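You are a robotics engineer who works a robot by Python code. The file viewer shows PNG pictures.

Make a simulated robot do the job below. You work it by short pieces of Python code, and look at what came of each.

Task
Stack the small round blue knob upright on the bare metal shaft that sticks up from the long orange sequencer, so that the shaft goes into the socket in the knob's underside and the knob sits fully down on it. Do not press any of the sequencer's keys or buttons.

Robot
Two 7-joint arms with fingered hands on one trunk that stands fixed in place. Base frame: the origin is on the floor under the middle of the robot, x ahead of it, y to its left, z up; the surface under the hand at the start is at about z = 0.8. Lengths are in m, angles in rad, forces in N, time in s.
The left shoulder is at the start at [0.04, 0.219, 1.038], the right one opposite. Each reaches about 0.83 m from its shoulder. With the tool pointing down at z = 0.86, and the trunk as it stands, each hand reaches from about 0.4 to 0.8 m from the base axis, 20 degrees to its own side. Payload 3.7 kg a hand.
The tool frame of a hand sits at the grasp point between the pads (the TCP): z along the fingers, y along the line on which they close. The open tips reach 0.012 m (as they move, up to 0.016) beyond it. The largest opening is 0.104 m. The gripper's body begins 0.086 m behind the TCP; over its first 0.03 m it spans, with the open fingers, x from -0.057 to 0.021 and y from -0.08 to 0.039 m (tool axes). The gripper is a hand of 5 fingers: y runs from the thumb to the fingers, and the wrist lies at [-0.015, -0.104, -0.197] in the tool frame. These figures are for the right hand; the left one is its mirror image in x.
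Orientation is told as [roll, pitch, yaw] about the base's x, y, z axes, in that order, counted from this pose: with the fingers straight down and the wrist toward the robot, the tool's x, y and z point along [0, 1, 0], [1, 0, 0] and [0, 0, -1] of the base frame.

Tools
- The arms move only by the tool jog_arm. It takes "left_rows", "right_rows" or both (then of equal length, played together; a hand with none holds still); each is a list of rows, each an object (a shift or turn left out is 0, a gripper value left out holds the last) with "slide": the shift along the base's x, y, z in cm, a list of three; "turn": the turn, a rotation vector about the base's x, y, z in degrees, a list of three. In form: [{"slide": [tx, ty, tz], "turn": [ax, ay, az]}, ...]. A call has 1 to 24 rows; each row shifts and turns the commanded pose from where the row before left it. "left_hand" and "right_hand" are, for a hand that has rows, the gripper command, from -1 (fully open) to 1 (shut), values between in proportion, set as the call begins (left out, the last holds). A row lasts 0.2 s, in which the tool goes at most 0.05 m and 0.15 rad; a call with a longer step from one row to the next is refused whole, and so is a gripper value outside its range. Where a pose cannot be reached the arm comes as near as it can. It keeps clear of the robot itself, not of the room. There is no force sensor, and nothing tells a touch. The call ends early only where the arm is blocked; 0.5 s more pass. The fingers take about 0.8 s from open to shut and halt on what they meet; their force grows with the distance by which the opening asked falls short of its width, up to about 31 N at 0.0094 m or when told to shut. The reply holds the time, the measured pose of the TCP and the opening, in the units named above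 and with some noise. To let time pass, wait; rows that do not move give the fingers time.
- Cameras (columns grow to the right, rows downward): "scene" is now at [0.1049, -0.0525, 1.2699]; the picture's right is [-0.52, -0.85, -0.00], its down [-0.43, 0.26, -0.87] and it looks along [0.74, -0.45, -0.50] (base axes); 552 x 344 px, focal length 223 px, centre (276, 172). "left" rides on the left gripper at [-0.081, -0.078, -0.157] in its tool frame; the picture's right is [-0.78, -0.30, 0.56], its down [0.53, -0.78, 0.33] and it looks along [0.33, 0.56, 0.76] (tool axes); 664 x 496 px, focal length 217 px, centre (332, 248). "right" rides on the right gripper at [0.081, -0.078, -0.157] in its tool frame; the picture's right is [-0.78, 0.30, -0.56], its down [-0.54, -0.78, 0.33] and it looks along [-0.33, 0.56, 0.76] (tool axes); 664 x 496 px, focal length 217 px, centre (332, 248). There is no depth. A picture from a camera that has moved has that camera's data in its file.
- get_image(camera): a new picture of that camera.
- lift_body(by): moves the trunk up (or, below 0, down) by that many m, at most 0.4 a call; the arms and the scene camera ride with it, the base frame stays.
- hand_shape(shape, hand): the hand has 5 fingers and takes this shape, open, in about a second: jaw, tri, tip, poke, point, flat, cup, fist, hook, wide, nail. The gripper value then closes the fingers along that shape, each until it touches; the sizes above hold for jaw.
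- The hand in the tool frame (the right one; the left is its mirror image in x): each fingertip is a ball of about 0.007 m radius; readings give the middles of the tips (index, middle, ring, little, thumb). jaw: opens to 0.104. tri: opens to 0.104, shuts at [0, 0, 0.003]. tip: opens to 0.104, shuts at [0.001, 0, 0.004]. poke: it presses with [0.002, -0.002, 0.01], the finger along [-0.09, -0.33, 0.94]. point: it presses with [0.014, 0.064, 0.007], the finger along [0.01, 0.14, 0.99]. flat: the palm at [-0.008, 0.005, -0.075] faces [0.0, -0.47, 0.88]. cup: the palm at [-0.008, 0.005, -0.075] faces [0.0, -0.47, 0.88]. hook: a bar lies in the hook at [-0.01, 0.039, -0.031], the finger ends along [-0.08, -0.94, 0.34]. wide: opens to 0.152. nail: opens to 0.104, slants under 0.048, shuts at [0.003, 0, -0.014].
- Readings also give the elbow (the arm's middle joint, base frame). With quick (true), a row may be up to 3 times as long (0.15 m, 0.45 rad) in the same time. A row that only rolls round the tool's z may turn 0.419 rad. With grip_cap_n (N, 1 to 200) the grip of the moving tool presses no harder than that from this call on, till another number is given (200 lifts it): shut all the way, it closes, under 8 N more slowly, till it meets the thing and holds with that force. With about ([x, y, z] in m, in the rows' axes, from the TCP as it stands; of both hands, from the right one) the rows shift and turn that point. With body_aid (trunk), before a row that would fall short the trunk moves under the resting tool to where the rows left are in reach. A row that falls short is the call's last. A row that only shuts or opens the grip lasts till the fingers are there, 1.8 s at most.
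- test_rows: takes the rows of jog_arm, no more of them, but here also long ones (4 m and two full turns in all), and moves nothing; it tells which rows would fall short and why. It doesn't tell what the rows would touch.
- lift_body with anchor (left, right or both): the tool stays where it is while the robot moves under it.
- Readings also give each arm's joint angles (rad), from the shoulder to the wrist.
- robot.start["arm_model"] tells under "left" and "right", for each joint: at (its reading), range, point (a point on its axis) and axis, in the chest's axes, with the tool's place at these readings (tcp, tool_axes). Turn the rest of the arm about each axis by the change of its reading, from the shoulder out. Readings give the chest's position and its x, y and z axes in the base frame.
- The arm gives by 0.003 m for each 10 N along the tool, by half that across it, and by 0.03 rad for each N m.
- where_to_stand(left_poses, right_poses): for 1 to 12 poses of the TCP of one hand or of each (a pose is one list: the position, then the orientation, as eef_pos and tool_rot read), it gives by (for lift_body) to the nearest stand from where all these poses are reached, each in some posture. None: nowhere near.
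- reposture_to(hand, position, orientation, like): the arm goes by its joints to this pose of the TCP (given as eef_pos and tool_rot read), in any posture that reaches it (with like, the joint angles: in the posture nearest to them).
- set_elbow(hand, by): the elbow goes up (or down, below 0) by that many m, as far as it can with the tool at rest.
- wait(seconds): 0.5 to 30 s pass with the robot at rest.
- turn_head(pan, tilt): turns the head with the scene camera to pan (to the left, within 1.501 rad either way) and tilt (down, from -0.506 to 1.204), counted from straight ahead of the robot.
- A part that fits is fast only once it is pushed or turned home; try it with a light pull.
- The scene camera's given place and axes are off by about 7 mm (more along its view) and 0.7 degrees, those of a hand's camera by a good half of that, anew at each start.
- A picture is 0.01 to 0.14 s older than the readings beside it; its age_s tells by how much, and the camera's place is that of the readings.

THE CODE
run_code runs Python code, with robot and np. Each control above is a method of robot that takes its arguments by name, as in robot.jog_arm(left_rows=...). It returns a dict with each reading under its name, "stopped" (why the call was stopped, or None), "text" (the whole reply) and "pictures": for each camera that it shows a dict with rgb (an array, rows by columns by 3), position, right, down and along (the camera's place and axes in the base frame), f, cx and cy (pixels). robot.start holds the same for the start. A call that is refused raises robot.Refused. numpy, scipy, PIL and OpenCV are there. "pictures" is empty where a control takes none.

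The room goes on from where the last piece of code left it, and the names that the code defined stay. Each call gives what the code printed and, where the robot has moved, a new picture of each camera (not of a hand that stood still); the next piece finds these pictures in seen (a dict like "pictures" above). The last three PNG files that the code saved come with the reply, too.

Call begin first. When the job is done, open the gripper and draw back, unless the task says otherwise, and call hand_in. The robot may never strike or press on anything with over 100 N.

Request:
begin()

```text
The code runs in /workdir/runs/start0.
time: 0.0
left_eef_pos: [0.4578, 0.0249, 1.0863]
left_tool_rot: [0.002, 0.002, 0.001]
left_opening: 0.1038
left_shape: jaw
left_fingertips: [[-0.0054, 0.0577, 0.0034], [0.0115, 0.0592, 0.0041], [0.0282, 0.0602, 0.0], [0.0433, 0.057, -0.0192], [0.0003, -0.0586, 0.0017]]
left_joint angles: [2.049, 0.361, -1.33, 1.689, -1.707, 1.768, -1.847]
left_elbow: [0.3082, 0.3152, 1.1847]
right_eef_pos: [0.408, -0.2982, 1.03]
right_tool_rot: [0.0, 0.003, 0.0]
right_opening: 0.1038
right_shape: jaw
right_fingertips: [[0.0061, 0.0581, 0.0034], [-0.011, 0.0593, 0.0045], [-0.0275, 0.0592, 0.0002], [-0.0428, 0.0568, -0.0188], [0.0006, -0.0588, 0.0024]]
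right_joint angles: [1.309, 1.026, -0.463, 2.107, 1.323, -2.009, 0.777]
right_elbow: [0.2115, -0.4864, 1.0091]
trunk travel left (down, up): [-0.275, 0.196]
chest position: [0.0019, -0.0014, 1.0369]
chest axes: [[1.0, -0.0002, -0.0014], [0.0002, 1.0, 0.0013], [0.0014, -0.0013, 1.0]]
head pan, tilt: [-0.548, 0.522]
at 0 s; pictures: scene, right, left
```

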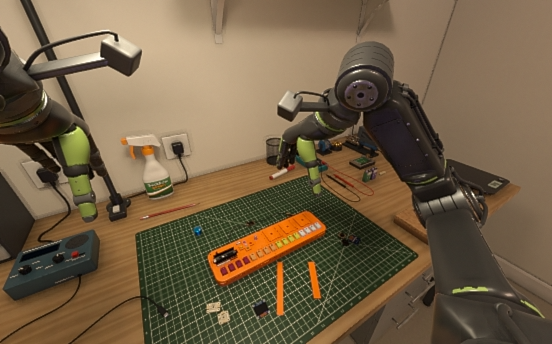

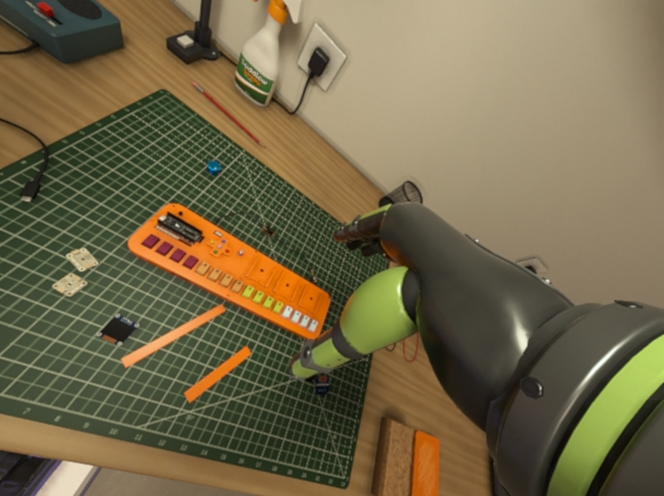

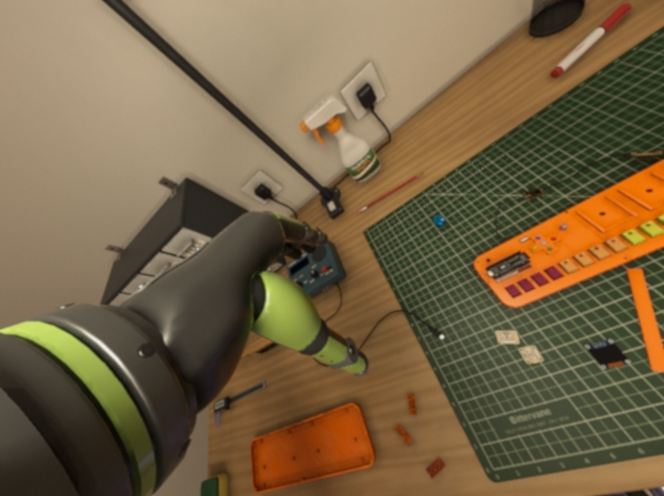

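```python
import numpy as np, cv2
from PIL import Image
S=robot.start
print(S.keys())
for k,p in S['pictures'].items():
    print(k,{a:(b if a!='rgb' else b.shape) for a,b in p.items()})
print(S['arm_model'])
def crop(p,u0,v0,u1,v1,s,name):
    im=Image.fromarray(np.asarray(p['rgb']).astype(np.uint8)).crop((u0,v0,u1,v1)).resize(((u1-u0)*s,(v1-v0)*s),Image.BICUBIC)
    im.save(name)
P=S['pictures']
crop(P['scene'],180,190,340,300,6,'a.png')
crop(P['right'],110,140,350,350,4,'b.png')
crop(P['left'],420,150,664,320,4,'c.png')
```

```text
dict_keys(['stopped', 'text', 'time', 'left_eef_pos', 'left_tool_rot', 'left_opening', 'left_shape', 'left_fingertips', 'left_joint angles', 'left_elbow', 'right_eef_pos', 'right_tool_rot', 'right_opening', 'right_shape', 'right_fingertips', 'right_joint angles', 'right_elbow', 'trunk travel left (down, up)', 'chest position', 'chest axes', 'head pan, tilt', 'pictures', 'arm_model'])
scene {'position': array([ 0.1049, -0.0525,  1.2699]), 'right': array([-5.217e-01, -8.532e-01, -4.000e-04]), 'down': array([-0.4266,  0.2613, -0.8659]), 'along': array([ 0.7388, -0.4515, -0.5003]), 'f': 222.6, 'cx': 276.0, 'cy': 172.0, 'age_s': 0.055, 'rgb': (344, 552, 3)}
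right {'position': array([ 0.3296, -0.2182,  1.1863]), 'right': array([ 0.2968, -0.7766,  0.5557]), 'down': array([-0.777 , -0.5346, -0.3324]), 'along': array([ 0.5553, -0.3331, -0.762 ]), 'f': 217.1, 'cx': 332.0, 'cy': 248.0, 'age_s': 0.042, 'rgb': (496, 664, 3)}
left {'position': array([ 0.3808, -0.057 ,  1.2428]), 'right': array([-0.2947, -0.7766, -0.5569]), 'down': array([-0.7783,  0.5331, -0.3316]), 'along': array([ 0.5544,  0.3357, -0.7616]), 'f': 217.1, 'cx': 332.0, 'cy': 248.0, 'age_s': 0.041, 'rgb': (496, 664, 3)}
{'left': {'at': [2.04989, 0.36076, -1.32907, 1.68896, -1.70693, 1.76784, -1.84569], 'range': [[-1.15192, 2.96706], [-0.40143, 2.56563], [-2.56563, 2.56563], [0.03491, 2.51327], [-2.86234, 2.86234], [-2.00713, 2.00713], [-3.00197, 3.00197]], 'point': [[0.0386, 0.152, 0.0004], [0.0386, 0.2205, 0.0004], [0.1175, 0.2541, 0.0415], [0.3056, 0.3145, 0.1448], [0.3314, 0.231, 0.1841], [0.3501, 0.0432, 0.2475], [0.3833, 0.0431, 0.2036]], 'axis': [[0.0, -1.0, 0.0013], [-0.4621, 0.0011, 0.8868], [-0.8297, -0.3536, -0.4319], [0.5236, -0.225, -0.8217], [-0.0942, 0.9433, -0.3183], [0.7678, 0.2723, 0.58], [-0.6031, 0.0014, 0.7977]], 'slides': [False, False, False, False, False, False, False], 'tcp': [0.4549, 0.0278, 0.0504], 'tool_axes': [[0.0002, 1.0, -0.0016], [1.0, -0.0002, 0.0016], [0.0016, -0.0016, -1.0]]}, 'right': {'at': [1.30952, 1.0266, -0.46199, 2.10714, 1.32313, -2.00852, 0.7772], 'range': [[-1.15192, 2.96706], [-0.40143, 2.56563], [-2.56563, 2.56563], [0.03491, 2.51327], [-2.86234, 2.86234], [-2.00713, 2.00713], [-3.00197, 3.00197]], 'point': [[0.0386, -0.1493, 0.0008], [0.0386, -0.2178, 0.0009], [0.0862, -0.2992, -0.0116], [0.2092, -0.4846, -0.0256], [0.2482, -0.4373, 0.0481], [0.2998, -0.3106, 0.1927], [0.3329, -0.3106, 0.1488]], 'axis': [[0.0, -1.0, 0.0013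], [-0.2569, -0.0012, -0.9664], [0.5003, -0.8558, -0.1319], [-0.6256, -0.4626, 0.6282], [0.2588, 0.6365, 0.7265], [0.56, -0.7117, 0.424], [0.603, -0.0007, -0.7977]], 'slides': [False, False, False, False, False, False, False], 'tcp': [0.4045, -0.2958, -0.0044], 'tool_axes': [[-0.0009, 1.0, -0.0016], [1.0, 0.0009, 0.0015], [0.0015, -0.0016, -1.0]]}}
at 0 s; pictures: a.png, b.png, c.png
```

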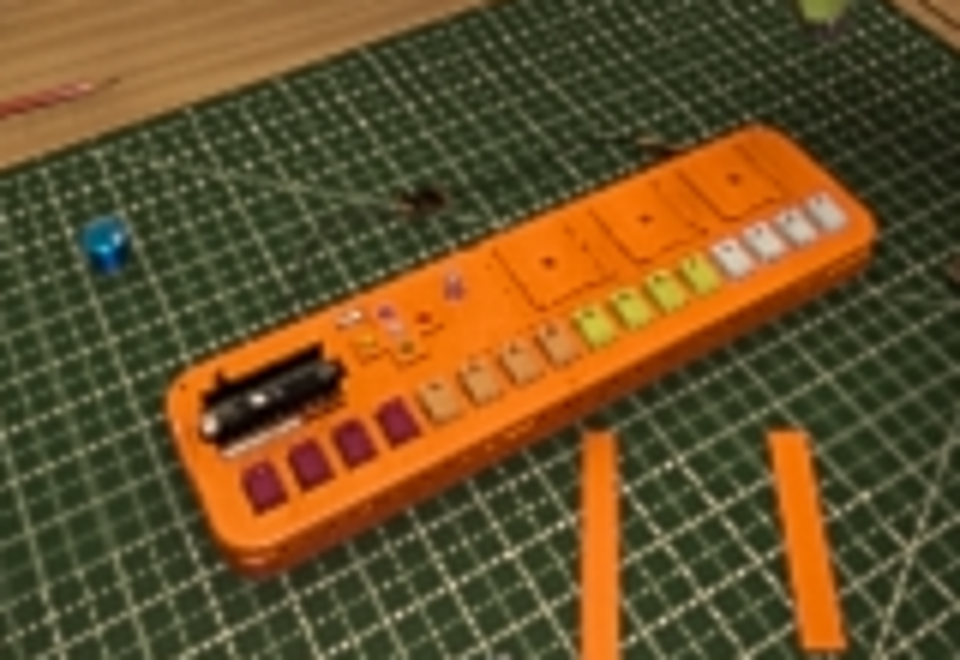

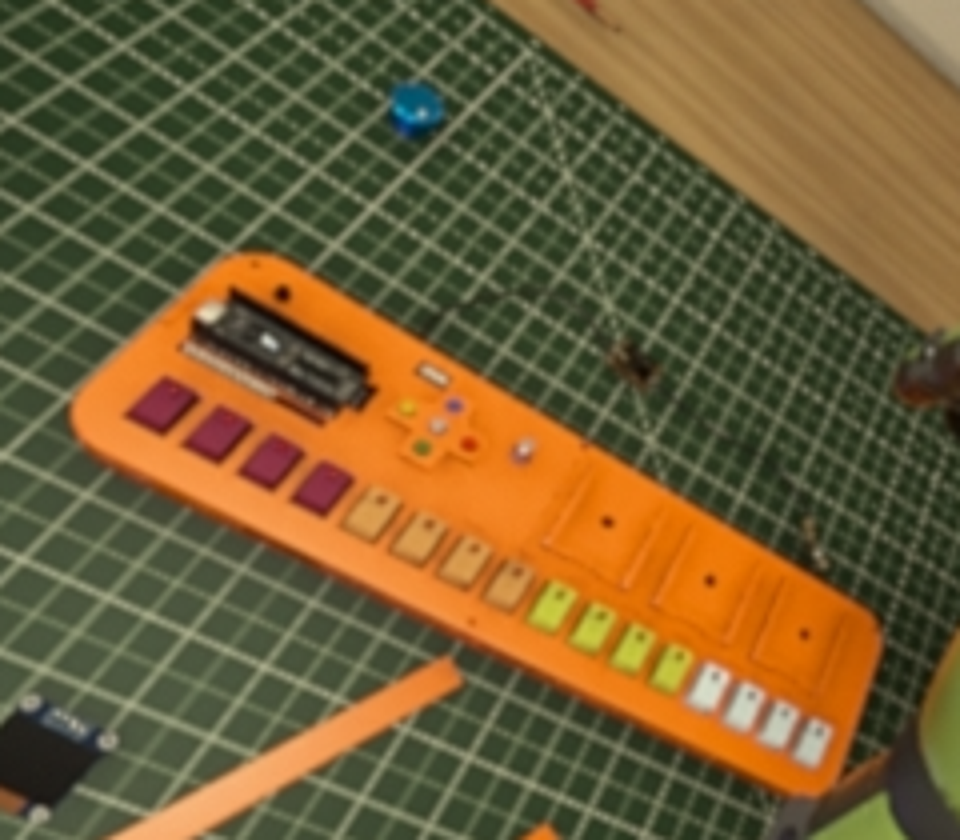

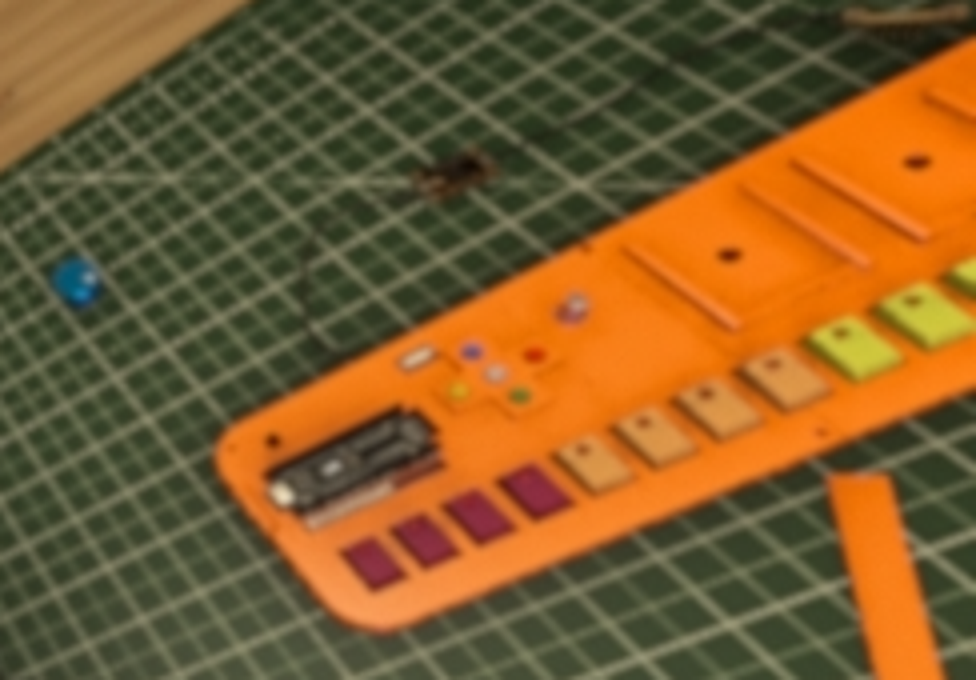

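```python
def ray(p,u,v):
    d=np.array(p['along'])+np.array(p['right'])*(u-p['cx'])/p['f']+np.array(p['down'])*(v-p['cy'])/p['f']
    return np.array(p['position']),d/np.linalg.norm(d)
def tri(obs):
    A=np.zeros((3,3));b=np.zeros(3)
    for p,u,v in obs:
        o,d=ray(p,u,v);M=np.eye(3)-np.outer(d,d);A+=M;b+=M@o
    x=np.linalg.solve(A,b)
    return x,[np.round(np.array(proj(p,x))-[u,v],2) for p,u,v in obs]
def proj(p,x):
    r=np.array(x)-p['position'];z=r@p['along']
    return p['cx']+p['f']*(r@p['right'])/z,p['cy']+p['f']*(r@p['down'])/z
def onz(p,u,v,z):
    o,d=ray(p,u,v);return o+d*(z-o[2])/d[2]
print(tri([(P['scene'],197.5,230.5),(P['right'],214,167),(P['left'],439.25,220.75)]))
print(tri([(P['scene'],255.8,237.8),(P['right'],241,252.5),(P['left'],563.25,227)]))
print(tri([(P['scene'],180+548/6,190+263/6),(P['right'],110+607/4,140+522/4),(P['left'],420+729/4,150+256/4)]))
print(tri([(P['scene'],135.5,233),(P['right'],163,89),(P['left'],364,231)]))
```

```text
(array([ 0.59358588, -0.10486059,  0.82700812]), [array([1.36, 0.74]), array([-0.77, -2.  ]), array([-0.4 , -0.37])])
(array([ 0.47595745, -0.22231428,  0.84109063]), [array([1.09, 0.6 ]), array([-0.19, -2.47]), array([0.78, 0.25])])
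(array([ 0.46897151, -0.26427562,  0.8380946 ]), [array([1.19, 0.75]), array([-0.29, -3.05]), array([1.85, 0.08])])
(array([0.67518008, 0.03840787, 0.82289643]), [array([2.31, 0.75]), array([-0.14, -2.35]), array([-1.23,  0.55])])
at 0 s; pictures: none, as the robot has not moved
```

```python
from scipy.spatial.transform import Rotation as Rot
R0=np.array([[0,1,0],[1,0,0],[0,0,-1]],float).T
def Rof(rpy): return Rot.from_euler('xyz',rpy).as_matrix()@R0
def rpyof(R): return Rot.from_matrix(R@R0.T).as_euler('xyz')
last=dict(S)
def upd(r):
    global last
    last=r
    if r.get('stopped'): print('STOPPED',r['stopped'])
    return r
def pose(h): return np.array(last[h+'_eef_pos']),Rof(last[h+'_tool_rot'])
def mkrows(p0,Ra,p1,Rb,step=0.04,ang=0.12):
    dp=np.array(p1)-p0; rv=Rot.from_matrix(Rb@Ra.T).as_rotvec()
    n=max(1,int(np.ceil(max(np.linalg.norm(dp)/step,np.linalg.norm(rv)/ang))))
    return [{'slide':list(map(float,dp/n*100)),'turn':list(map(float,np.degrees(rv/n)))} for _ in range(n)]
def goto(h,p1,Rb=None,step=0.04,ang=0.12,**kw):
    p0,Ra=pose(h)
    if Rb is None: Rb=Ra
    rows=mkrows(p0,Ra,p1,Rb,step,ang)
    for i in range(0,len(rows),24):
        r=upd(robot.jog_arm(**{h+'_rows':rows[i:i+24]},**kw))
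        if r.get('stopped'): break
    print(h,np.round(r[h+'_eef_pos'],4),np.round(r[h+'_tool_rot'],3),r[h+'_opening'])
    return r
def test(h,p1,Rb=None):
    p0,Ra=pose(h)
    if Rb is None: Rb=Ra
    rows=mkrows(p0,Ra,p1,Rb)
    r=robot.test_rows(**{h+'_rows':rows[:24]})
    print(r['text'])
for n,(u,v) in dict(spray=(160,197),lampbase=(117,215),wall1=(200,176),wall2=(260,160),cup=(274,163),matfl=(135.5,233),matfr=(305,176),matnr=(418,257),box=(100,265),seqA=(209,262),seqB=(222,284),seqC=(326,232),seqD=(306,213)).items():
    print(n,np.round(onz(P['scene'],u,v,0.82),3))
r=robot.get_image(camera='right'); print(r.keys()); print(r['text'])
```

```text
spray [ 0.83  -0.036  0.82 ]
lampbase [0.799 0.088 0.82 ]
wall1 [ 0.898 -0.188  0.82 ]
wall2 [ 0.898 -0.453  0.82 ]
cup [ 0.84  -0.492  0.82 ]
matfl [0.685 0.044 0.82 ]
matfr [ 0.683 -0.539  0.82 ]
matnr [ 0.236 -0.537  0.82 ]
box [0.613 0.121 0.82 ]
seqA [ 0.488 -0.1    0.82 ]
seqB [ 0.418 -0.107  0.82 ]
seqC [ 0.416 -0.404  0.82 ]
seqD [ 0.507 -0.406  0.82 ]
dict_keys(['stopped', 'text', 'taken', 'pictures'])
taken
at 0 s; pictures: none, as the robot has not moved
```

```python
for sh in ['tri','nail','tip']:
    r=upd(robot.hand_shape(shape=sh,hand='right'))
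    print(sh,r['right_opening'],r['right_fingertips'])
    for g in [0.3,0.6,0.75]:
        r=upd(robot.jog_arm(right_rows=[{}]*3,right_hand=g))
        print('  ',g,r['right_opening'],r['right_fingertips'])
r=goto('right',[0.55,-0.26,0.93],R0)
print(r['text'])
```

```text
tri 0.102 [[0.0095, 0.0583, 0.0033], [-0.0096, 0.0593, 0.0034], [-0.0256, -0.0069, -0.053], [-0.037, -0.0084, -0.055], [0.0006, -0.0588, 0.0024]]
   0.3 0.0359 [[0.0089, 0.0254, 0.0039], [-0.009, 0.0249, 0.0039], [-0.0252, -0.0079, -0.056], [-0.0375, -0.008, -0.0616], [0.0002, -0.0259, 0.0028]]
   0.6 0.02 [[0.0092, 0.0178, 0.0036], [-0.0093, 0.0162, 0.0039], [-0.025, -0.0064, -0.0555], [-0.0355, -0.0078, -0.0612], [-0.0003, -0.0174, 0.0031]]
   0.75 0.0127 [[0.0091, 0.0128, 0.0039], [-0.0091, 0.0124, 0.0038], [-0.025, -0.0064, -0.0555], [-0.0366, -0.0078, -0.0622], [0.0006, -0.0146, 0.0031]]
nail 0.0954 [[0.0011, 0.0547, 0.002], [-0.0089, -0.0049, -0.045], [-0.025, -0.0064, -0.0555], [-0.0366, -0.0078, -0.0622], [-0.0001, -0.0584, 0.0023]]
   0.3 0.0367 [[0.0017, 0.0257, -0.0133], [-0.0095, -0.0041, -0.047], [-0.025, -0.0064, -0.0555], [-0.0366, -0.0078, -0.0622], [0.0007, -0.0262, -0.0158]]
   0.6 0.0213 [[0.0024, 0.0183, -0.0145], [-0.0095, -0.0041, -0.047], [-0.0245, -0.0076, -0.0563], [-0.0366, -0.0078, -0.0622], [0.0023, -0.0182, -0.0154]]
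   0.75 0.0122 [[0.0033, 0.0138, -0.0142], [-0.0095, -0.0041, -0.047], [-0.0248, -0.0063, -0.0557], [-0.0363, -0.0073, -0.0621], [0.0015, -0.0141, -0.0147]]
tip 0.0978 [[0.0002, 0.0582, 0.0018], [-0.0095, -0.0041, -0.047], [-0.0248, -0.0063, -0.0557], [-0.0363, -0.0073, -0.0621], [0.0014, -0.0582, 0.0025]]
   0.3 0.033 [[-0.001, 0.0246, 0.0037], [-0.0095, -0.0041, -0.047], [-0.0248, -0.0063, -0.0557], [-0.0364, -0.0079, -0.0623], [-0.0005, -0.0269, 0.0028]]
   0.6 0.0187 [[0.001, 0.0177, 0.0035], [-0.0078, -0.0042, -0.0473], [-0.0248, -0.0063, -0.0557], [-0.0367, -0.0082, -0.0614], [0.0, -0.0182, 0.0024]]
   0.75 0.01 [[0.0012, 0.0133, 0.0039], [-0.0096, -0.0044, -0.047], [-0.0248, -0.0063, -0.0557], [-0.0354, -0.008, -0.0624], [-0.0003, -0.0151, 0.0027]]
right [ 0.5495 -0.2599  0.931 ] [0.001 0.006 0.002] 0.0101
time: 19.0
left_eef_pos: [0.4581, 0.0254, 1.0862]
left_tool_rot: [0.002, 0.002, 0.001]
left_opening: 0.1038
left_shape: jaw
left_fingertips: [[-0.0054, 0.0577, 0.0034], [0.0115, 0.0592, 0.0041], [0.0282, 0.0602, 0.0], [0.0433, 0.057, -0.0192], [0.0003, -0.0586, 0.0017]]
left_joint angles: [2.054, 0.36, -1.326, 1.684, -1.703, 1.772, -1.848]
left_elbow: [0.3083, 0.3099, 1.1795]
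right_eef_pos: [0.5495, -0.2599, 0.931]
right_tool_rot: [0.001, 0.006, 0.002]
right_opening: 0.0101
right_shape: tip
right_fingertips: [[0.0012, 0.0133, 0.0039], [-0.0096, -0.0044, -0.047], [-0.0248, -0.0063, -0.0557], [-0.0354, -0.008, -0.0624], [-0.0003, -0.0151, 0.0027]]
right_joint angles: [1.302, 0.857, -0.876, 1.768, 1.025, -1.606, 0.696]
right_elbow: [0.2527, -0.4502, 0.9881]
right joints allow a turn about the tool's z of: [2.443, -2.094]
trunk travel left (down, up): [-0.275, 0.196]
chest position: [0.0022, -0.0012, 1.035]
chest axes: [[1.0, -0.0001, -0.0022], [0.0001, 1.0, 0.001], [0.0022, -0.001, 1.0]]
head pan, tilt: [-0.548, 0.522]
at 19 s; pictures: scene, right
```

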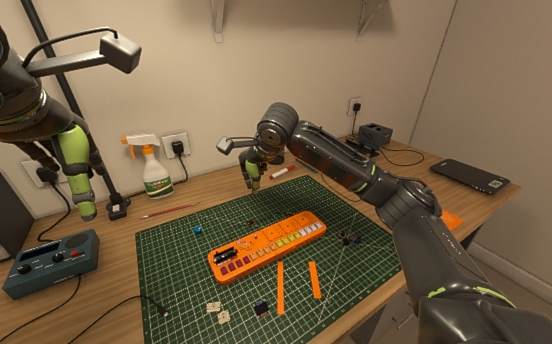

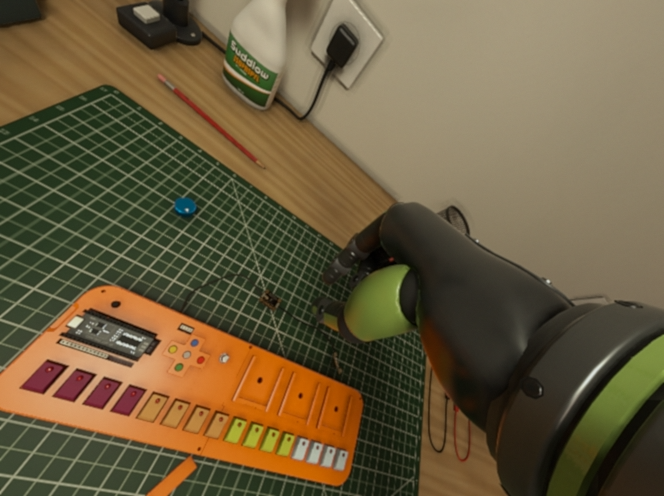

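```python
p=seen['right']; V=[dict(p)]
crop(p,160,182,210,232,14,'a.png')
crop(p,160,310,270,400,9,'b.png')
crop(p,290,230,390,350,8,'c.png')
```

```text
at 19 s; pictures: a.png, b.png, c.png
```

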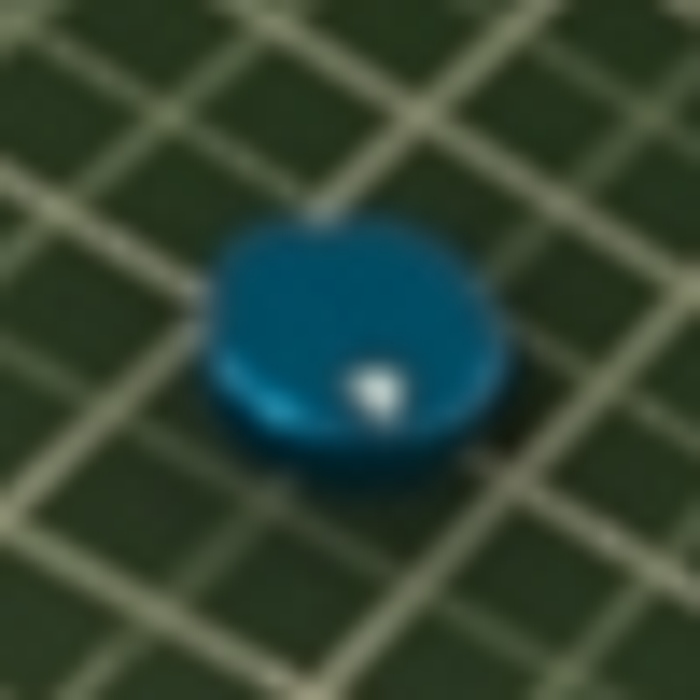

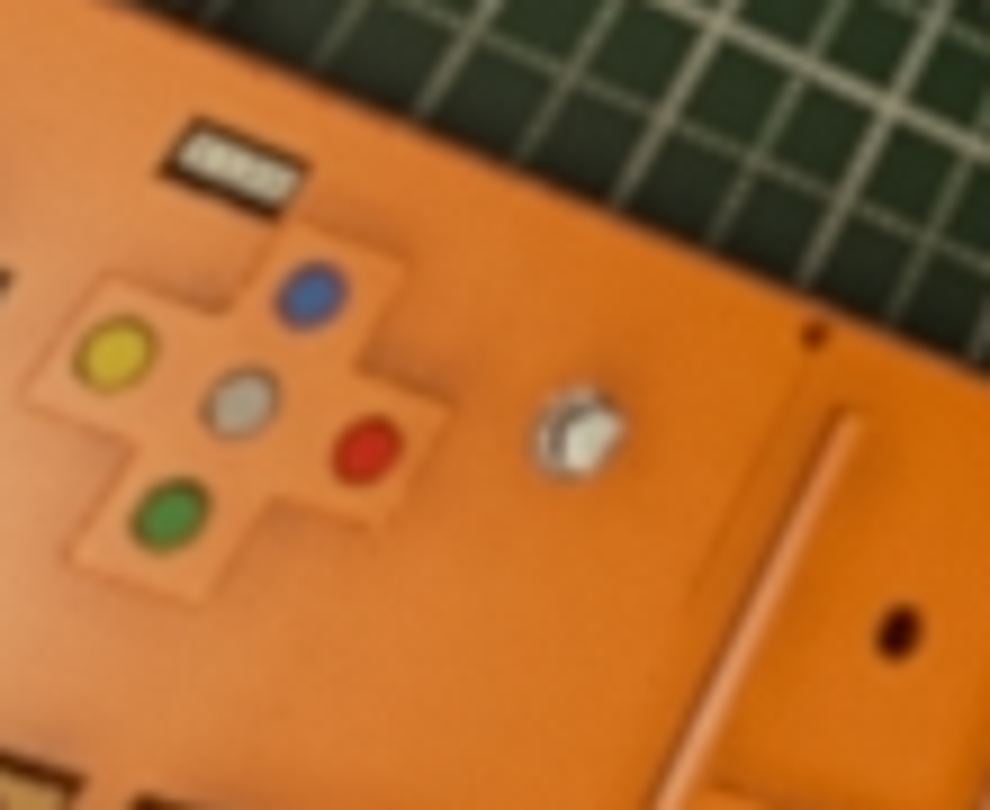

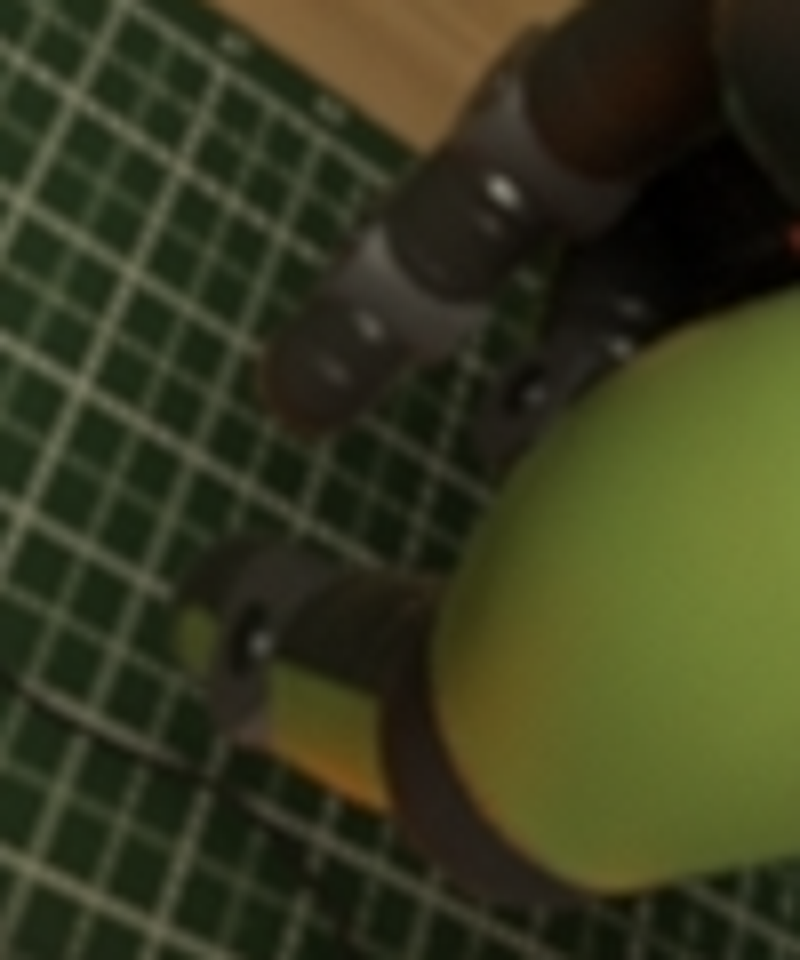

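```python
from scipy.optimize import least_squares
AM=S['arm_model']
def fk(h,q,chest=None):
    m=AM[h]; Rm=np.eye(3); t=np.zeros(3); pts=[]
    for i in range(7):
        a=np.array(m['axis'][i]);a=a/np.linalg.norm(a);pt=np.array(m['point'][i])
        pts.append(Rm@pt+t)
        Ri=Rot.from_rotvec(a*(q[i]-m['at'][i])).as_matrix()
        t=t+Rm@(pt-Ri@pt); Rm=Rm@Ri
    c=np.array(last['chest position']) if chest is None else chest
    Rt=Rm@np.array(m['tool_axes']).T
    return Rm@np.array(m['tcp'])+t+c,Rt,np.array(pts)+c
print(fk('right',last['right_joint angles'])[:2])
CAM={'left':dict(p=np.array([-0.081,-0.078,-0.157]),R=None),'right':dict(p=np.array([0.081,-0.078,-0.157]),R=None)}
for h in CAM:
    p=S['pictures'][h];Rt=Rof(S[h+'_tool_rot'])
    Rc=np.array([p['right'],p['down'],p['along']]).T
    CAM[h]['R']=Rot.from_matrix(Rt.T@Rc).as_matrix(); CAM[h]['p']=Rt.T@(p['position']-np.array(S[h+'_eef_pos']))
    print(h,CAM[h])
def campose(h,c,head,elev,wr):
    # camera at c, optical axis heading/elevation (deg), wrist direction wr deg above horizontal (to the outer side)
    a=np.array([np.cos(np.radians(head))*np.cos(np.radians(elev)),np.sin(np.radians(head))*np.cos(np.radians(elev)),np.sin(np.radians(elev))])
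    r=np.cross(a,[0,0,1]);r/=np.linalg.norm(r);d=np.cross(a,r)
    ang=np.radians(33+wr)*(1 if h=='left' else -1)
    r2=r*np.cos(ang)+d*np.sin(ang); d2=np.cross(a,r2)
    Rc=np.array([r2,d2,a]).T
    Rt=Rc@CAM[h]['R'].T
    return np.array(c)-Rt@CAM[h]['p'],Rt
def ik(h,p,Rt,q0):
    rg=np.array(AM[h]['range'])
    def f(q):
        a,b,_=fk(h,q);return np.r_[(a-p)*5,Rot.from_matrix(b@Rt.T).as_rotvec(),0.003*(q-q0)]
    s=least_squares(f,np.clip(q0,rg[:,0]+.06,rg[:,1]-.06),bounds=(rg[:,0]+.05,rg[:,1]-.05))
    return s.x,np.linalg.norm(s.fun[:6])
np.set_printoptions(precision=4,suppress=True,linewidth=160)
for c,head,elev,wr in [((0.476,-0.12,0.88),-45,0,30),((0.476,-0.12,0.88),-45,-5,50),((0.40,-0.15,0.88),0,-5,30),((0.37,-0.222,0.88),45,-5,30),((0.50,-0.08,0.87),25,-5,40)]:
    p1,R1=campose('left',c,head,elev,wr)
    q,e=ik('left',p1,R1,np.array(last['left_joint angles']))
    print(c,head,'tcp',p1,'rpy',rpyof(R1),'\n  q',q,round(e,4),'elbow',fk('left',q)[2][3],'wrist',fk('left',q)[2][5])
```

```text
(array([ 0.5479688 , -0.25858828,  0.93449049]), array([[-1.80713925e-03,  9.99996854e-01, -2.47011610e-03],
       [ 1.00000001e+00,  1.80404518e-03, -2.84591893e-04],
       [-2.78778244e-04, -2.46918344e-03, -9.99999314e-01]]))
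left {'p': array([-0.0815101 , -0.07739471, -0.15650886]), 'R': array([[-0.77739758,  0.53324357,  0.33362299],
       [-0.29435117, -0.77713979,  0.55624737],
       [ 0.55588704,  0.33422304,  0.76110746]])}
right {'p': array([ 0.08      , -0.07886855, -0.1560641 ]), 'R': array([[-0.77663293, -0.5346744 , -0.33311346],
       [ 0.2950549 , -0.77594083,  0.5575468 ],
       [-0.55658234,  0.33472245,  0.7603795 ]])}
(0.476, -0.12, 0.88) -45 tcp [ 0.6321 -0.2317  0.8631] rpy [ 0.6083 -0.6625 -1.5731] 
  q [ 1.467  -0.0638 -1.7908  0.8994 -2.5104 -0.1478 -2.6464] 0.0 elbow [0.354  0.1796 0.9988] wrist [ 0.5321 -0.0442  0.9332]
(0.476, -0.12, 0.88) -45 tcp [ 0.634  -0.2281  0.8583] rpy [ 0.7991 -0.3436 -1.6819] 
  q [ 1.6551 -0.143  -2.0566  0.9337 -2.5161 -0.0417 -2.6228] 0.0001 elbow [0.3519 0.1567 1.0528] wrist [ 0.5203 -0.0662  0.9628]
(0.4, -0.15, 0.88) 0 tcp [ 0.5872 -0.1186  0.8466] rpy [ 0.5334 -0.5995 -0.7435] 
  q [ 1.9541 -0.1892 -2.3747  1.5844 -2.8123  1.0529 -1.2153] 0.0001 elbow [0.3325 0.1462 1.1381] wrist [ 0.3908 -0.0568  0.9343]
(0.37, -0.222, 0.88) 45 tcp [ 0.4802 -0.0675  0.8466] rpy [ 0.5334 -0.5995  0.0419] 
  q [ 1.7754 -0.3514 -2.0695  1.534  -2.3034  1.9571 -1.2626] 0.0221 elbow [0.3283 0.0937 1.0859] wrist [ 0.2988 -0.1577  0.9374]
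(0.5, -0.08, 0.87) 25 tcp [0.6558 0.03   0.8423] rpy [ 0.6762 -0.4761 -0.3957] 
  q [ 1.674   0.1201 -2.0398  1.4417 -2.7706  1.311  -1.8028] 0.0 elbow [0.357  0.2397 1.0595] wrist [ 0.458  -0.0085  0.9396]
at 19 s; pictures: none, as the robot has not moved
```

```python
def snap(h):
    r=robot.get_image(camera=h); p=dict(r['pictures'][h]); p['h']=h
    if h!='scene': p['tcp'],p['Rt']=pose(h)
    return p
V=[]
V.append(snap('right'))
for pos,rpy in [([0.52,-0.20,0.90],[0,0,0]),([0.60,-0.15,0.89],[0,0,0]),([0.60,-0.20,0.90],[0,-0.3,0.5]),([0.50,-0.26,0.90],[0,0,-0.5]),([0.46,-0.30,0.92],[0,0,0])]:
    goto('right',pos,Rof(rpy)); upd(robot.wait(seconds=0.5)); V.append(snap('right'))
def rectify(p,z,x0,x1,y0,y1,res):
    xs=np.arange(x1,x0,-res); ys=np.arange(y1,y0,-res)
    X,Y=np.meshgrid(xs,ys,indexing='ij')
    r=np.stack([X,Y,np.full_like(X,z)],-1)-p['position']; zz=r@p['along']
    u=p['cx']+p['f']*(r@p['right'])/zz-0.5; v=p['cy']+p['f']*(r@p['down'])/zz-0.5
    return cv2.remap(np.asarray(p['rgb']),u.astype(np.float32),v.astype(np.float32),cv2.INTER_CUBIC)
Image.fromarray(np.vstack([np.hstack([V[1]['rgb'],V[2]['rgb']]),np.hstack([V[3]['rgb'],V[4]['rgb']])])).save('a.png')
Image.fromarray(rectify(V[1],0.82,0.25,0.72,-0.45,0.08,0.0005)).save('b.png')
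Image.fromarray(rectify(V[2],0.82,0.25,0.72,-0.45,0.08,0.0005)).save('c.png')
```

```text
right [ 0.5216 -0.1987  0.9003] [-0.003 -0.002  0.003] 0.0101
right [ 0.5997 -0.1517  0.8897] [ 0.002 -0.007 -0.008] 0.0101
right [ 0.5995 -0.1999  0.8994] [-0.006 -0.299  0.508] 0.0101
right [ 0.4977 -0.2589  0.8997] [ 0.004 -0.005 -0.505] 0.0101
right [ 0.4596 -0.3021  0.9201] [-0.005  0.002 -0.006] 0.0101
at 29 s; pictures: scene, right, a.png, b.png, c.png
```

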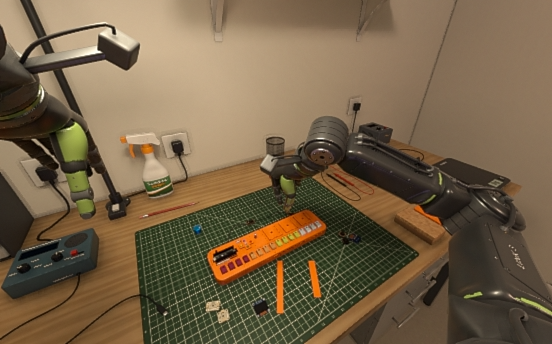

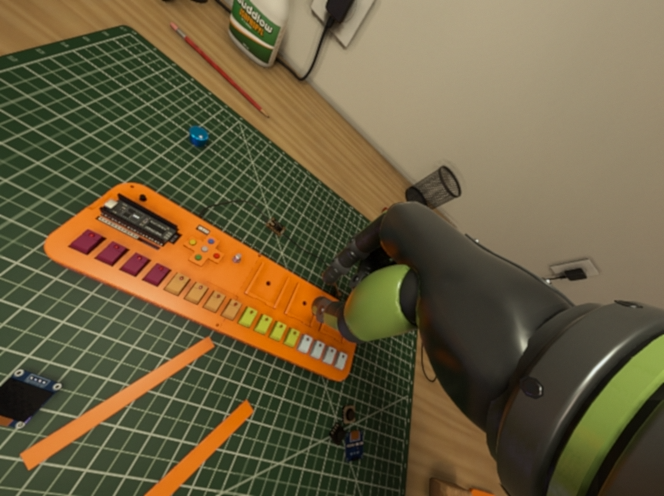

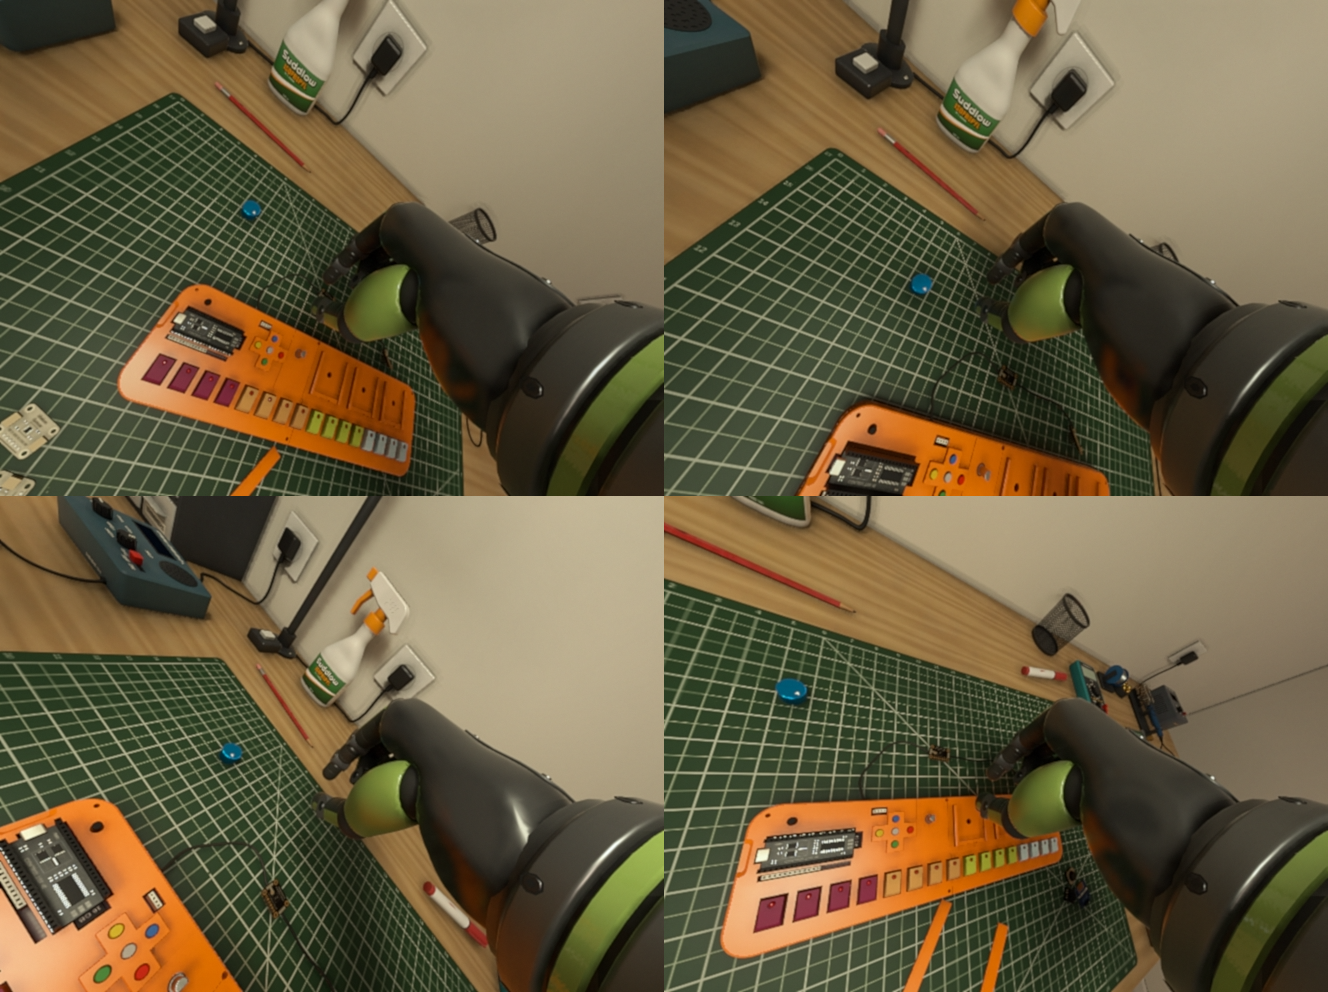

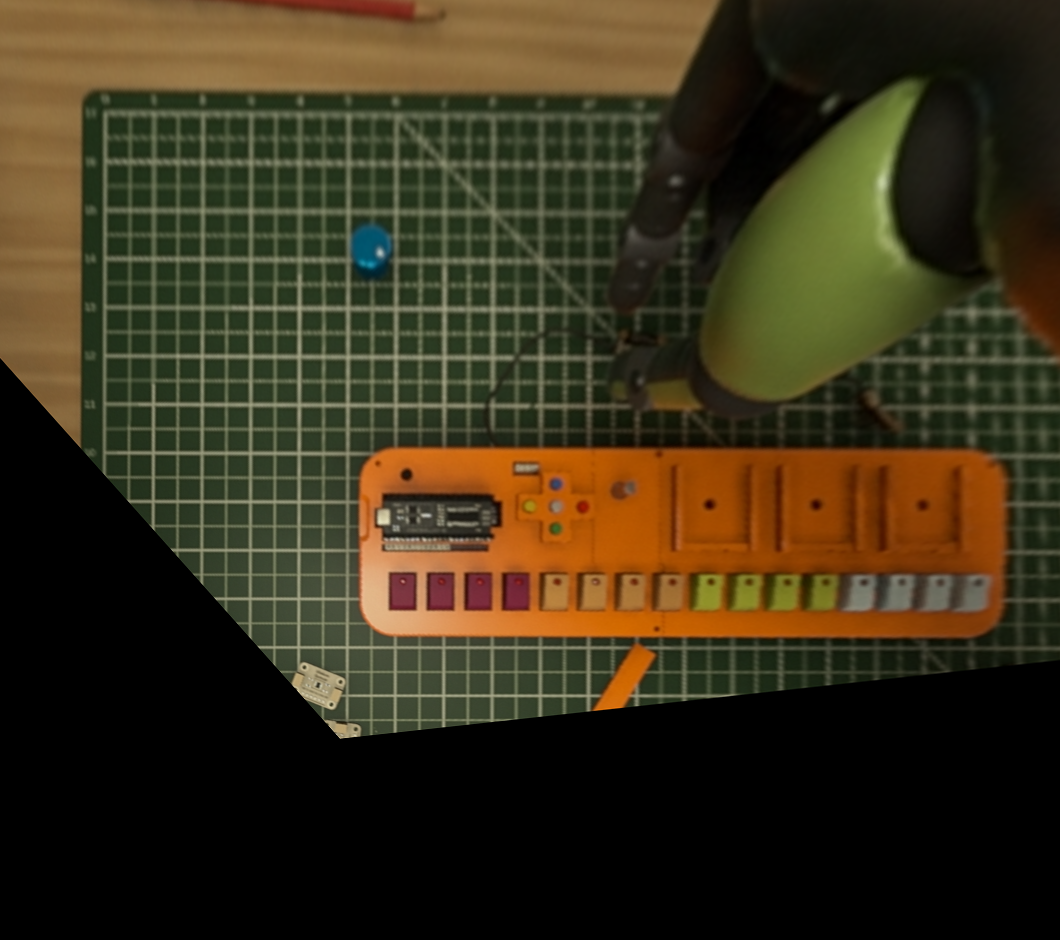

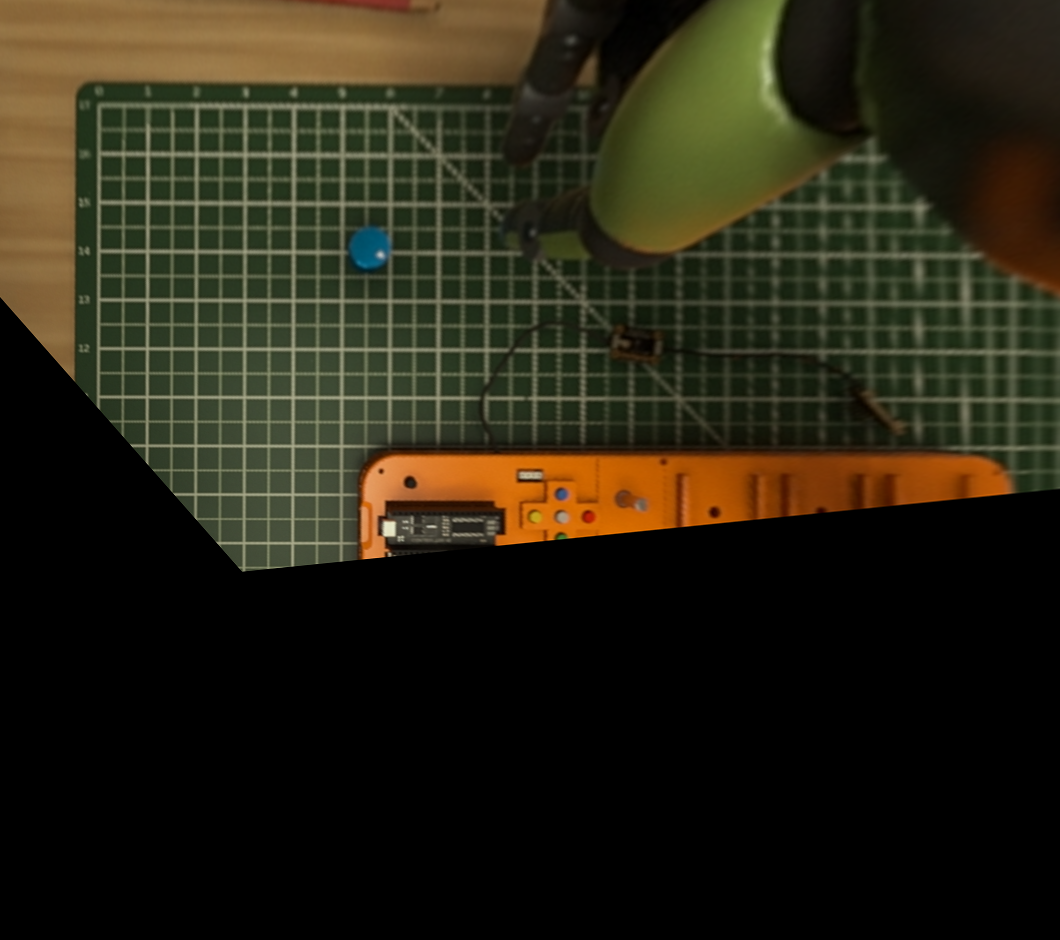

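```python
from scipy.ndimage import map_coordinates, gaussian_filter1d
G=0.0254
# mat frame: origin at grid corner (0,17), axes about those of the base, z=0 on mat
MAT=dict(R=np.eye(3),t=np.array([0.674,0.0343,0.809]),s=1.0)
def cam_nom(p): 
    Rc=Rot.from_matrix(np.array([p['right'],p['down'],p['along']]).T).as_matrix(); return Rc,np.array(p['position'])
def prj(Rc,c,X,p):
    r=(np.asarray(X)-c)@Rc
    return np.stack([p['cx']+p['f']*r[...,0]/r[...,2],p['cy']+p['f']*r[...,1]/r[...,2]],-1),r[...,2]
def samp(img,uv): return map_coordinates(img,[uv[...,1]-0.5,uv[...,0]-0.5],order=1,mode='nearest')
def findlines(p,Rc,c,win,major):
    rgb=np.asarray(p['rgb']).astype(float); gray=rgb.mean(-1); H,W=gray.shape
    out=[]; offs=np.linspace(-win,win,41); al=np.linspace(0.22,0.78,7)*G/2
    segs=[]
    for i in range(0,35):
        for j in range(0,46):
            if (i%2==0 or not major) and i>0: segs.append((0,-i*G/2,-j*G/2))
            if (j%2==0 or not major) and j>0 and i<34: segs.append((1,-i*G/2,-j*G/2))
    for ax,x,y in segs:
        mid=np.array([x,y-G/4,0]) if ax==0 else np.array([x-G/4,y,0])
        n=np.eye(3)[ax]; tt=np.eye(3)[1-ax]
        uv,z=prj(Rc,c,np.array([mid,mid+n*0.001,mid+tt*0.001]),p)
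        if z[0]<0.02 or not(6<uv[0,0]<W-6 and 6<uv[0,1]<H-6): continue
        dt=uv[2]-uv[0]; dt/=np.linalg.norm(dt); nn=np.array([-dt[1],dt[0]]); sc=abs((uv[1]-uv[0])@nn) # px/mm
        if sc<0.42: continue
        X=mid+offs[:,None,None]*n+(al-G/4)[None,:,None]*tt
        u,_=prj(Rc,c,X,p)
        if u[...,0].min()<1 or u[...,0].max()>W-1 or u[...,1].min()<1 or u[...,1].max()>H-1: continue
        pr=samp(gray,u); Rr=samp(rgb[...,0],u); Gg=samp(rgb[...,1],u);Bb=samp(rgb[...,2],u)
        if (Rr-Gg).max()>14 or (Gg-Rr).mean()<2 or (Bb-Gg).max()>5 or (Gg-Bb).max()>45: continue
        m=gaussian_filter1d(pr.mean(1),1.0); k=np.argmax(m)
        if k<3 or k>37 or m[k]-max(m[:k].min(),m[k:].min())<10: continue
        base=max(m[:k].min(),m[k:].min()); th=base+0.4*(m[k]-base)
        a=k;b=k
        while a>0 and m[a-1]>th:a-=1
        while b<40 and m[b+1]>th:b+=1
        w=m[a:b+1]-th; o=(w*offs[a:b+1]).sum()/w.sum()
        out.append(np.r_[prj(Rc,c,mid+o*n,p)[0],mid,tt])
    return np.array(out)
def lineres(L,Rc,c,p):
    a,_=prj(Rc,c,L[:,2:5],p); b,_=prj(Rc,c,L[:,2:5]+0.002*L[:,5:8],p)
    d=b-a; d/=np.linalg.norm(d,axis=1)[:,None]; e=L[:,:2]-a
    return e[:,0]*d[:,1]-e[:,1]*d[:,0]
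def init_pose(p):
    Rc,c=cam_nom(p)
    if p['h'] in HE:
        dR,dt=HE[p['h']]; c=c+Rc@dt; Rc=Rc@dR
    return MAT['R'].T@Rc,MAT['R'].T@(c-MAT['t'])/MAT['s']
HE={}
def pnp(p,sched=((0.009,True),(0.005,False),(0.004,False)),init=None,verb=True):
    Rc,c=init_pose(p) if init is None else init
    Ri,ci=Rc.copy(),c.copy()
    for win,major in sched:
        L=findlines(p,Rc,c,win,major)
        f=lambda x: lineres(L,Rc@Rot.from_rotvec(x[:3]).as_matrix(),c+x[3:],p)
        s=least_squares(f,np.zeros(6),loss='cauchy',f_scale=1.0 if major else 0.2,x_scale=0.01)
        Rc=Rc@Rot.from_rotvec(s.x[:3]).as_matrix(); c=c+s.x[3:]
    p['Rm'],p['cm'],p['L']=Rc,c,L
    if verb: print(len(L),'med res',round(np.median(abs(s.fun)),3),'dc mm',(c-ci)*1000,'drot deg',np.degrees(Rot.from_matrix(Ri.T@Rc).as_rotvec()))
for p in V: pnp(p)
```

```text
1030 med res 0.057 dc mm [ 0.2011  1.1299 -0.0146] drot deg [-0.0699  0.2035 -0.1649]
935 med res 0.061 dc mm [0.3912 0.965  0.8192] drot deg [-0.0011  0.2223 -0.2909]
869 med res 0.048 dc mm [ 0.5645  0.3585 -0.235 ] drot deg [-0.0458  0.1784 -0.3754]
853 med res 0.051 dc mm [2.9589 4.8269 2.3986] drot deg [ 0.056   0.2217 -0.3298]
1014 med res 0.074 dc mm [-1.4028 -0.1128  0.2398] drot deg [ 0.0635  0.085  -0.2838]
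1292 med res 0.068 dc mm [0.8295 0.8448 0.0943] drot deg [ 0.009   0.1184 -0.3281]
at 29 s; pictures: none, as the robot has not moved
```

```python
def handeye(views,fixs=True):
    hs=sorted(set(p['h'] for p in views))
    def unpack(x):
        return Rot.from_rotvec(x[:3]).as_matrix(),x[3:6],1+x[6],{h:(Rot.from_rotvec(x[7+6*i:10+6*i]).as_matrix(),x[10+6*i:13+6*i]) for i,h in enumerate(hs)}
    def f(x):
        Rm,t,s,he=unpack(x); res=[]
        for p in views:
            Rc,c=cam_nom(p); dR,dt=he[p['h']]
            res+=list((c+Rc@dt-(Rm@p['cm']*s+t))/0.0004)+list(Rot.from_matrix((Rc@dR).T@Rm@p['Rm']).as_rotvec()/0.0015)
        res+=[x[6]/(1e-5 if fixs else 0.1)]+list(x[:2]/0.002)
        for i in range(len(hs)): res+=list(x[7+6*i:10+6*i]/0.006)+list(x[10+6*i:13+6*i]/0.003)
        return np.array(res)
    x0=np.zeros(7+6*len(hs)); x0[3:6]=MAT['t']
    s=least_squares(f,x0,x_scale=0.001)
    Rm,t,sc,he=unpack(s.x)
    cov=np.linalg.inv(s.jac.T@s.jac)
    print('x',s.x,'\nsd',np.sqrt(np.diag(cov)),'\nres',s.fun[:6*len(views)].reshape(-1,6).round(1))
    return Rm,t,sc,he
_=handeye(V,False)
Rm,t,sc,he=handeye(V,True); MAT.update(R=Rm,t=t,s=sc); HE.update(he)
def camw(p): return MAT['R']@p['Rm'],MAT['R']@p['cm']*MAT['s']+MAT['t']
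def look(p,X,half,n=400,up=(0,0,1)):
    # virtual camera aimed at X; half = half width in m at X
    Rc,c=camw(p); a=np.array(X)-c; D=np.linalg.norm(a); a/=D
    r=np.cross(a,up); r/=np.linalg.norm(r); d=np.cross(a,r)
    g=(np.arange(n)+0.5-n/2)/(n/2)*half
    Pn=np.array(X)+g[None,:,None]*r+g[:,None,None]*d
    uv,_=prj(Rc,c,Pn,p)
    im=cv2.remap(np.asarray(p['rgb']),(uv[...,0]-0.5).astype(np.float32),(uv[...,1]-0.5).astype(np.float32),cv2.INTER_CUBIC)
    return im,dict(position=c,right=r,down=d,along=a,f=D/half*n/2,cx=n/2,cy=n/2)
def sheet(ims,cols,name):
    while len(ims)%cols: ims=ims+[np.zeros_like(ims[0])]
    Image.fromarray(np.vstack([np.hstack(ims[i:i+cols]) for i in range(0,len(ims),cols)])).save(name)
K=np.array([0.594,-0.104,0.82]); SH=np.array([0.476,-0.222,0.835])
LK=[look(p,K,0.02) for p in V]; LS=[look(p,SH,0.02) for p in V]
sheet([a for a,b in LK],3,'a.png'); sheet([a for a,b in LS],3,'b.png')
```

```text
x [ 0.0003  0.0005  0.0001  0.6785  0.0308  0.802   0.0044 -0.0002  0.0024 -0.0052  0.0007  0.0003  0.0077] 
sd [0.0013 0.0014 0.0023 0.0009 0.0011 0.0019 0.0025 0.0019 0.0015 0.0018 0.0015 0.0007 0.0012] 
res [[ 0.6  0.2  0.4 -0.8  0.4  1.5]
 [ 0.6 -0.1 -1.3 -0.   0.6  0. ]
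 [-0.6  0.8  1.6 -0.6  0.1 -1. ]
 [-0.1 -1.1 -1.1  0.7  0.6 -0.2]
 [-0.4 -1.2  0.2  0.6 -0.9 -0. ]
 [-0.   1.3  0.2  0.1 -0.6 -0.4]]
x [ 0.0003  0.0005  0.0001  0.6778  0.03    0.8031  0.     -0.0002  0.0024 -0.0052  0.0008  0.0002  0.0079] 
sd [0.0013 0.0014 0.0023 0.0007 0.0009 0.0018 0.     0.0019 0.0015 0.0018 0.0015 0.0007 0.0012] 
res [[ 0.8 -0.   0.7 -0.8  0.4  1.5]
 [ 0.5  0.3 -1.4 -0.   0.6  0. ]
 [ 0.1  1.7  1.4 -0.6  0.1 -1. ]
 [-0.1 -1.2 -1.3  0.7  0.6 -0.2]
 [-0.5 -1.4  0.2  0.6 -0.9 -0. ]
 [-0.8  0.5  0.4  0.1 -0.6 -0.4]]
at 29 s; pictures: a.png, b.png
```

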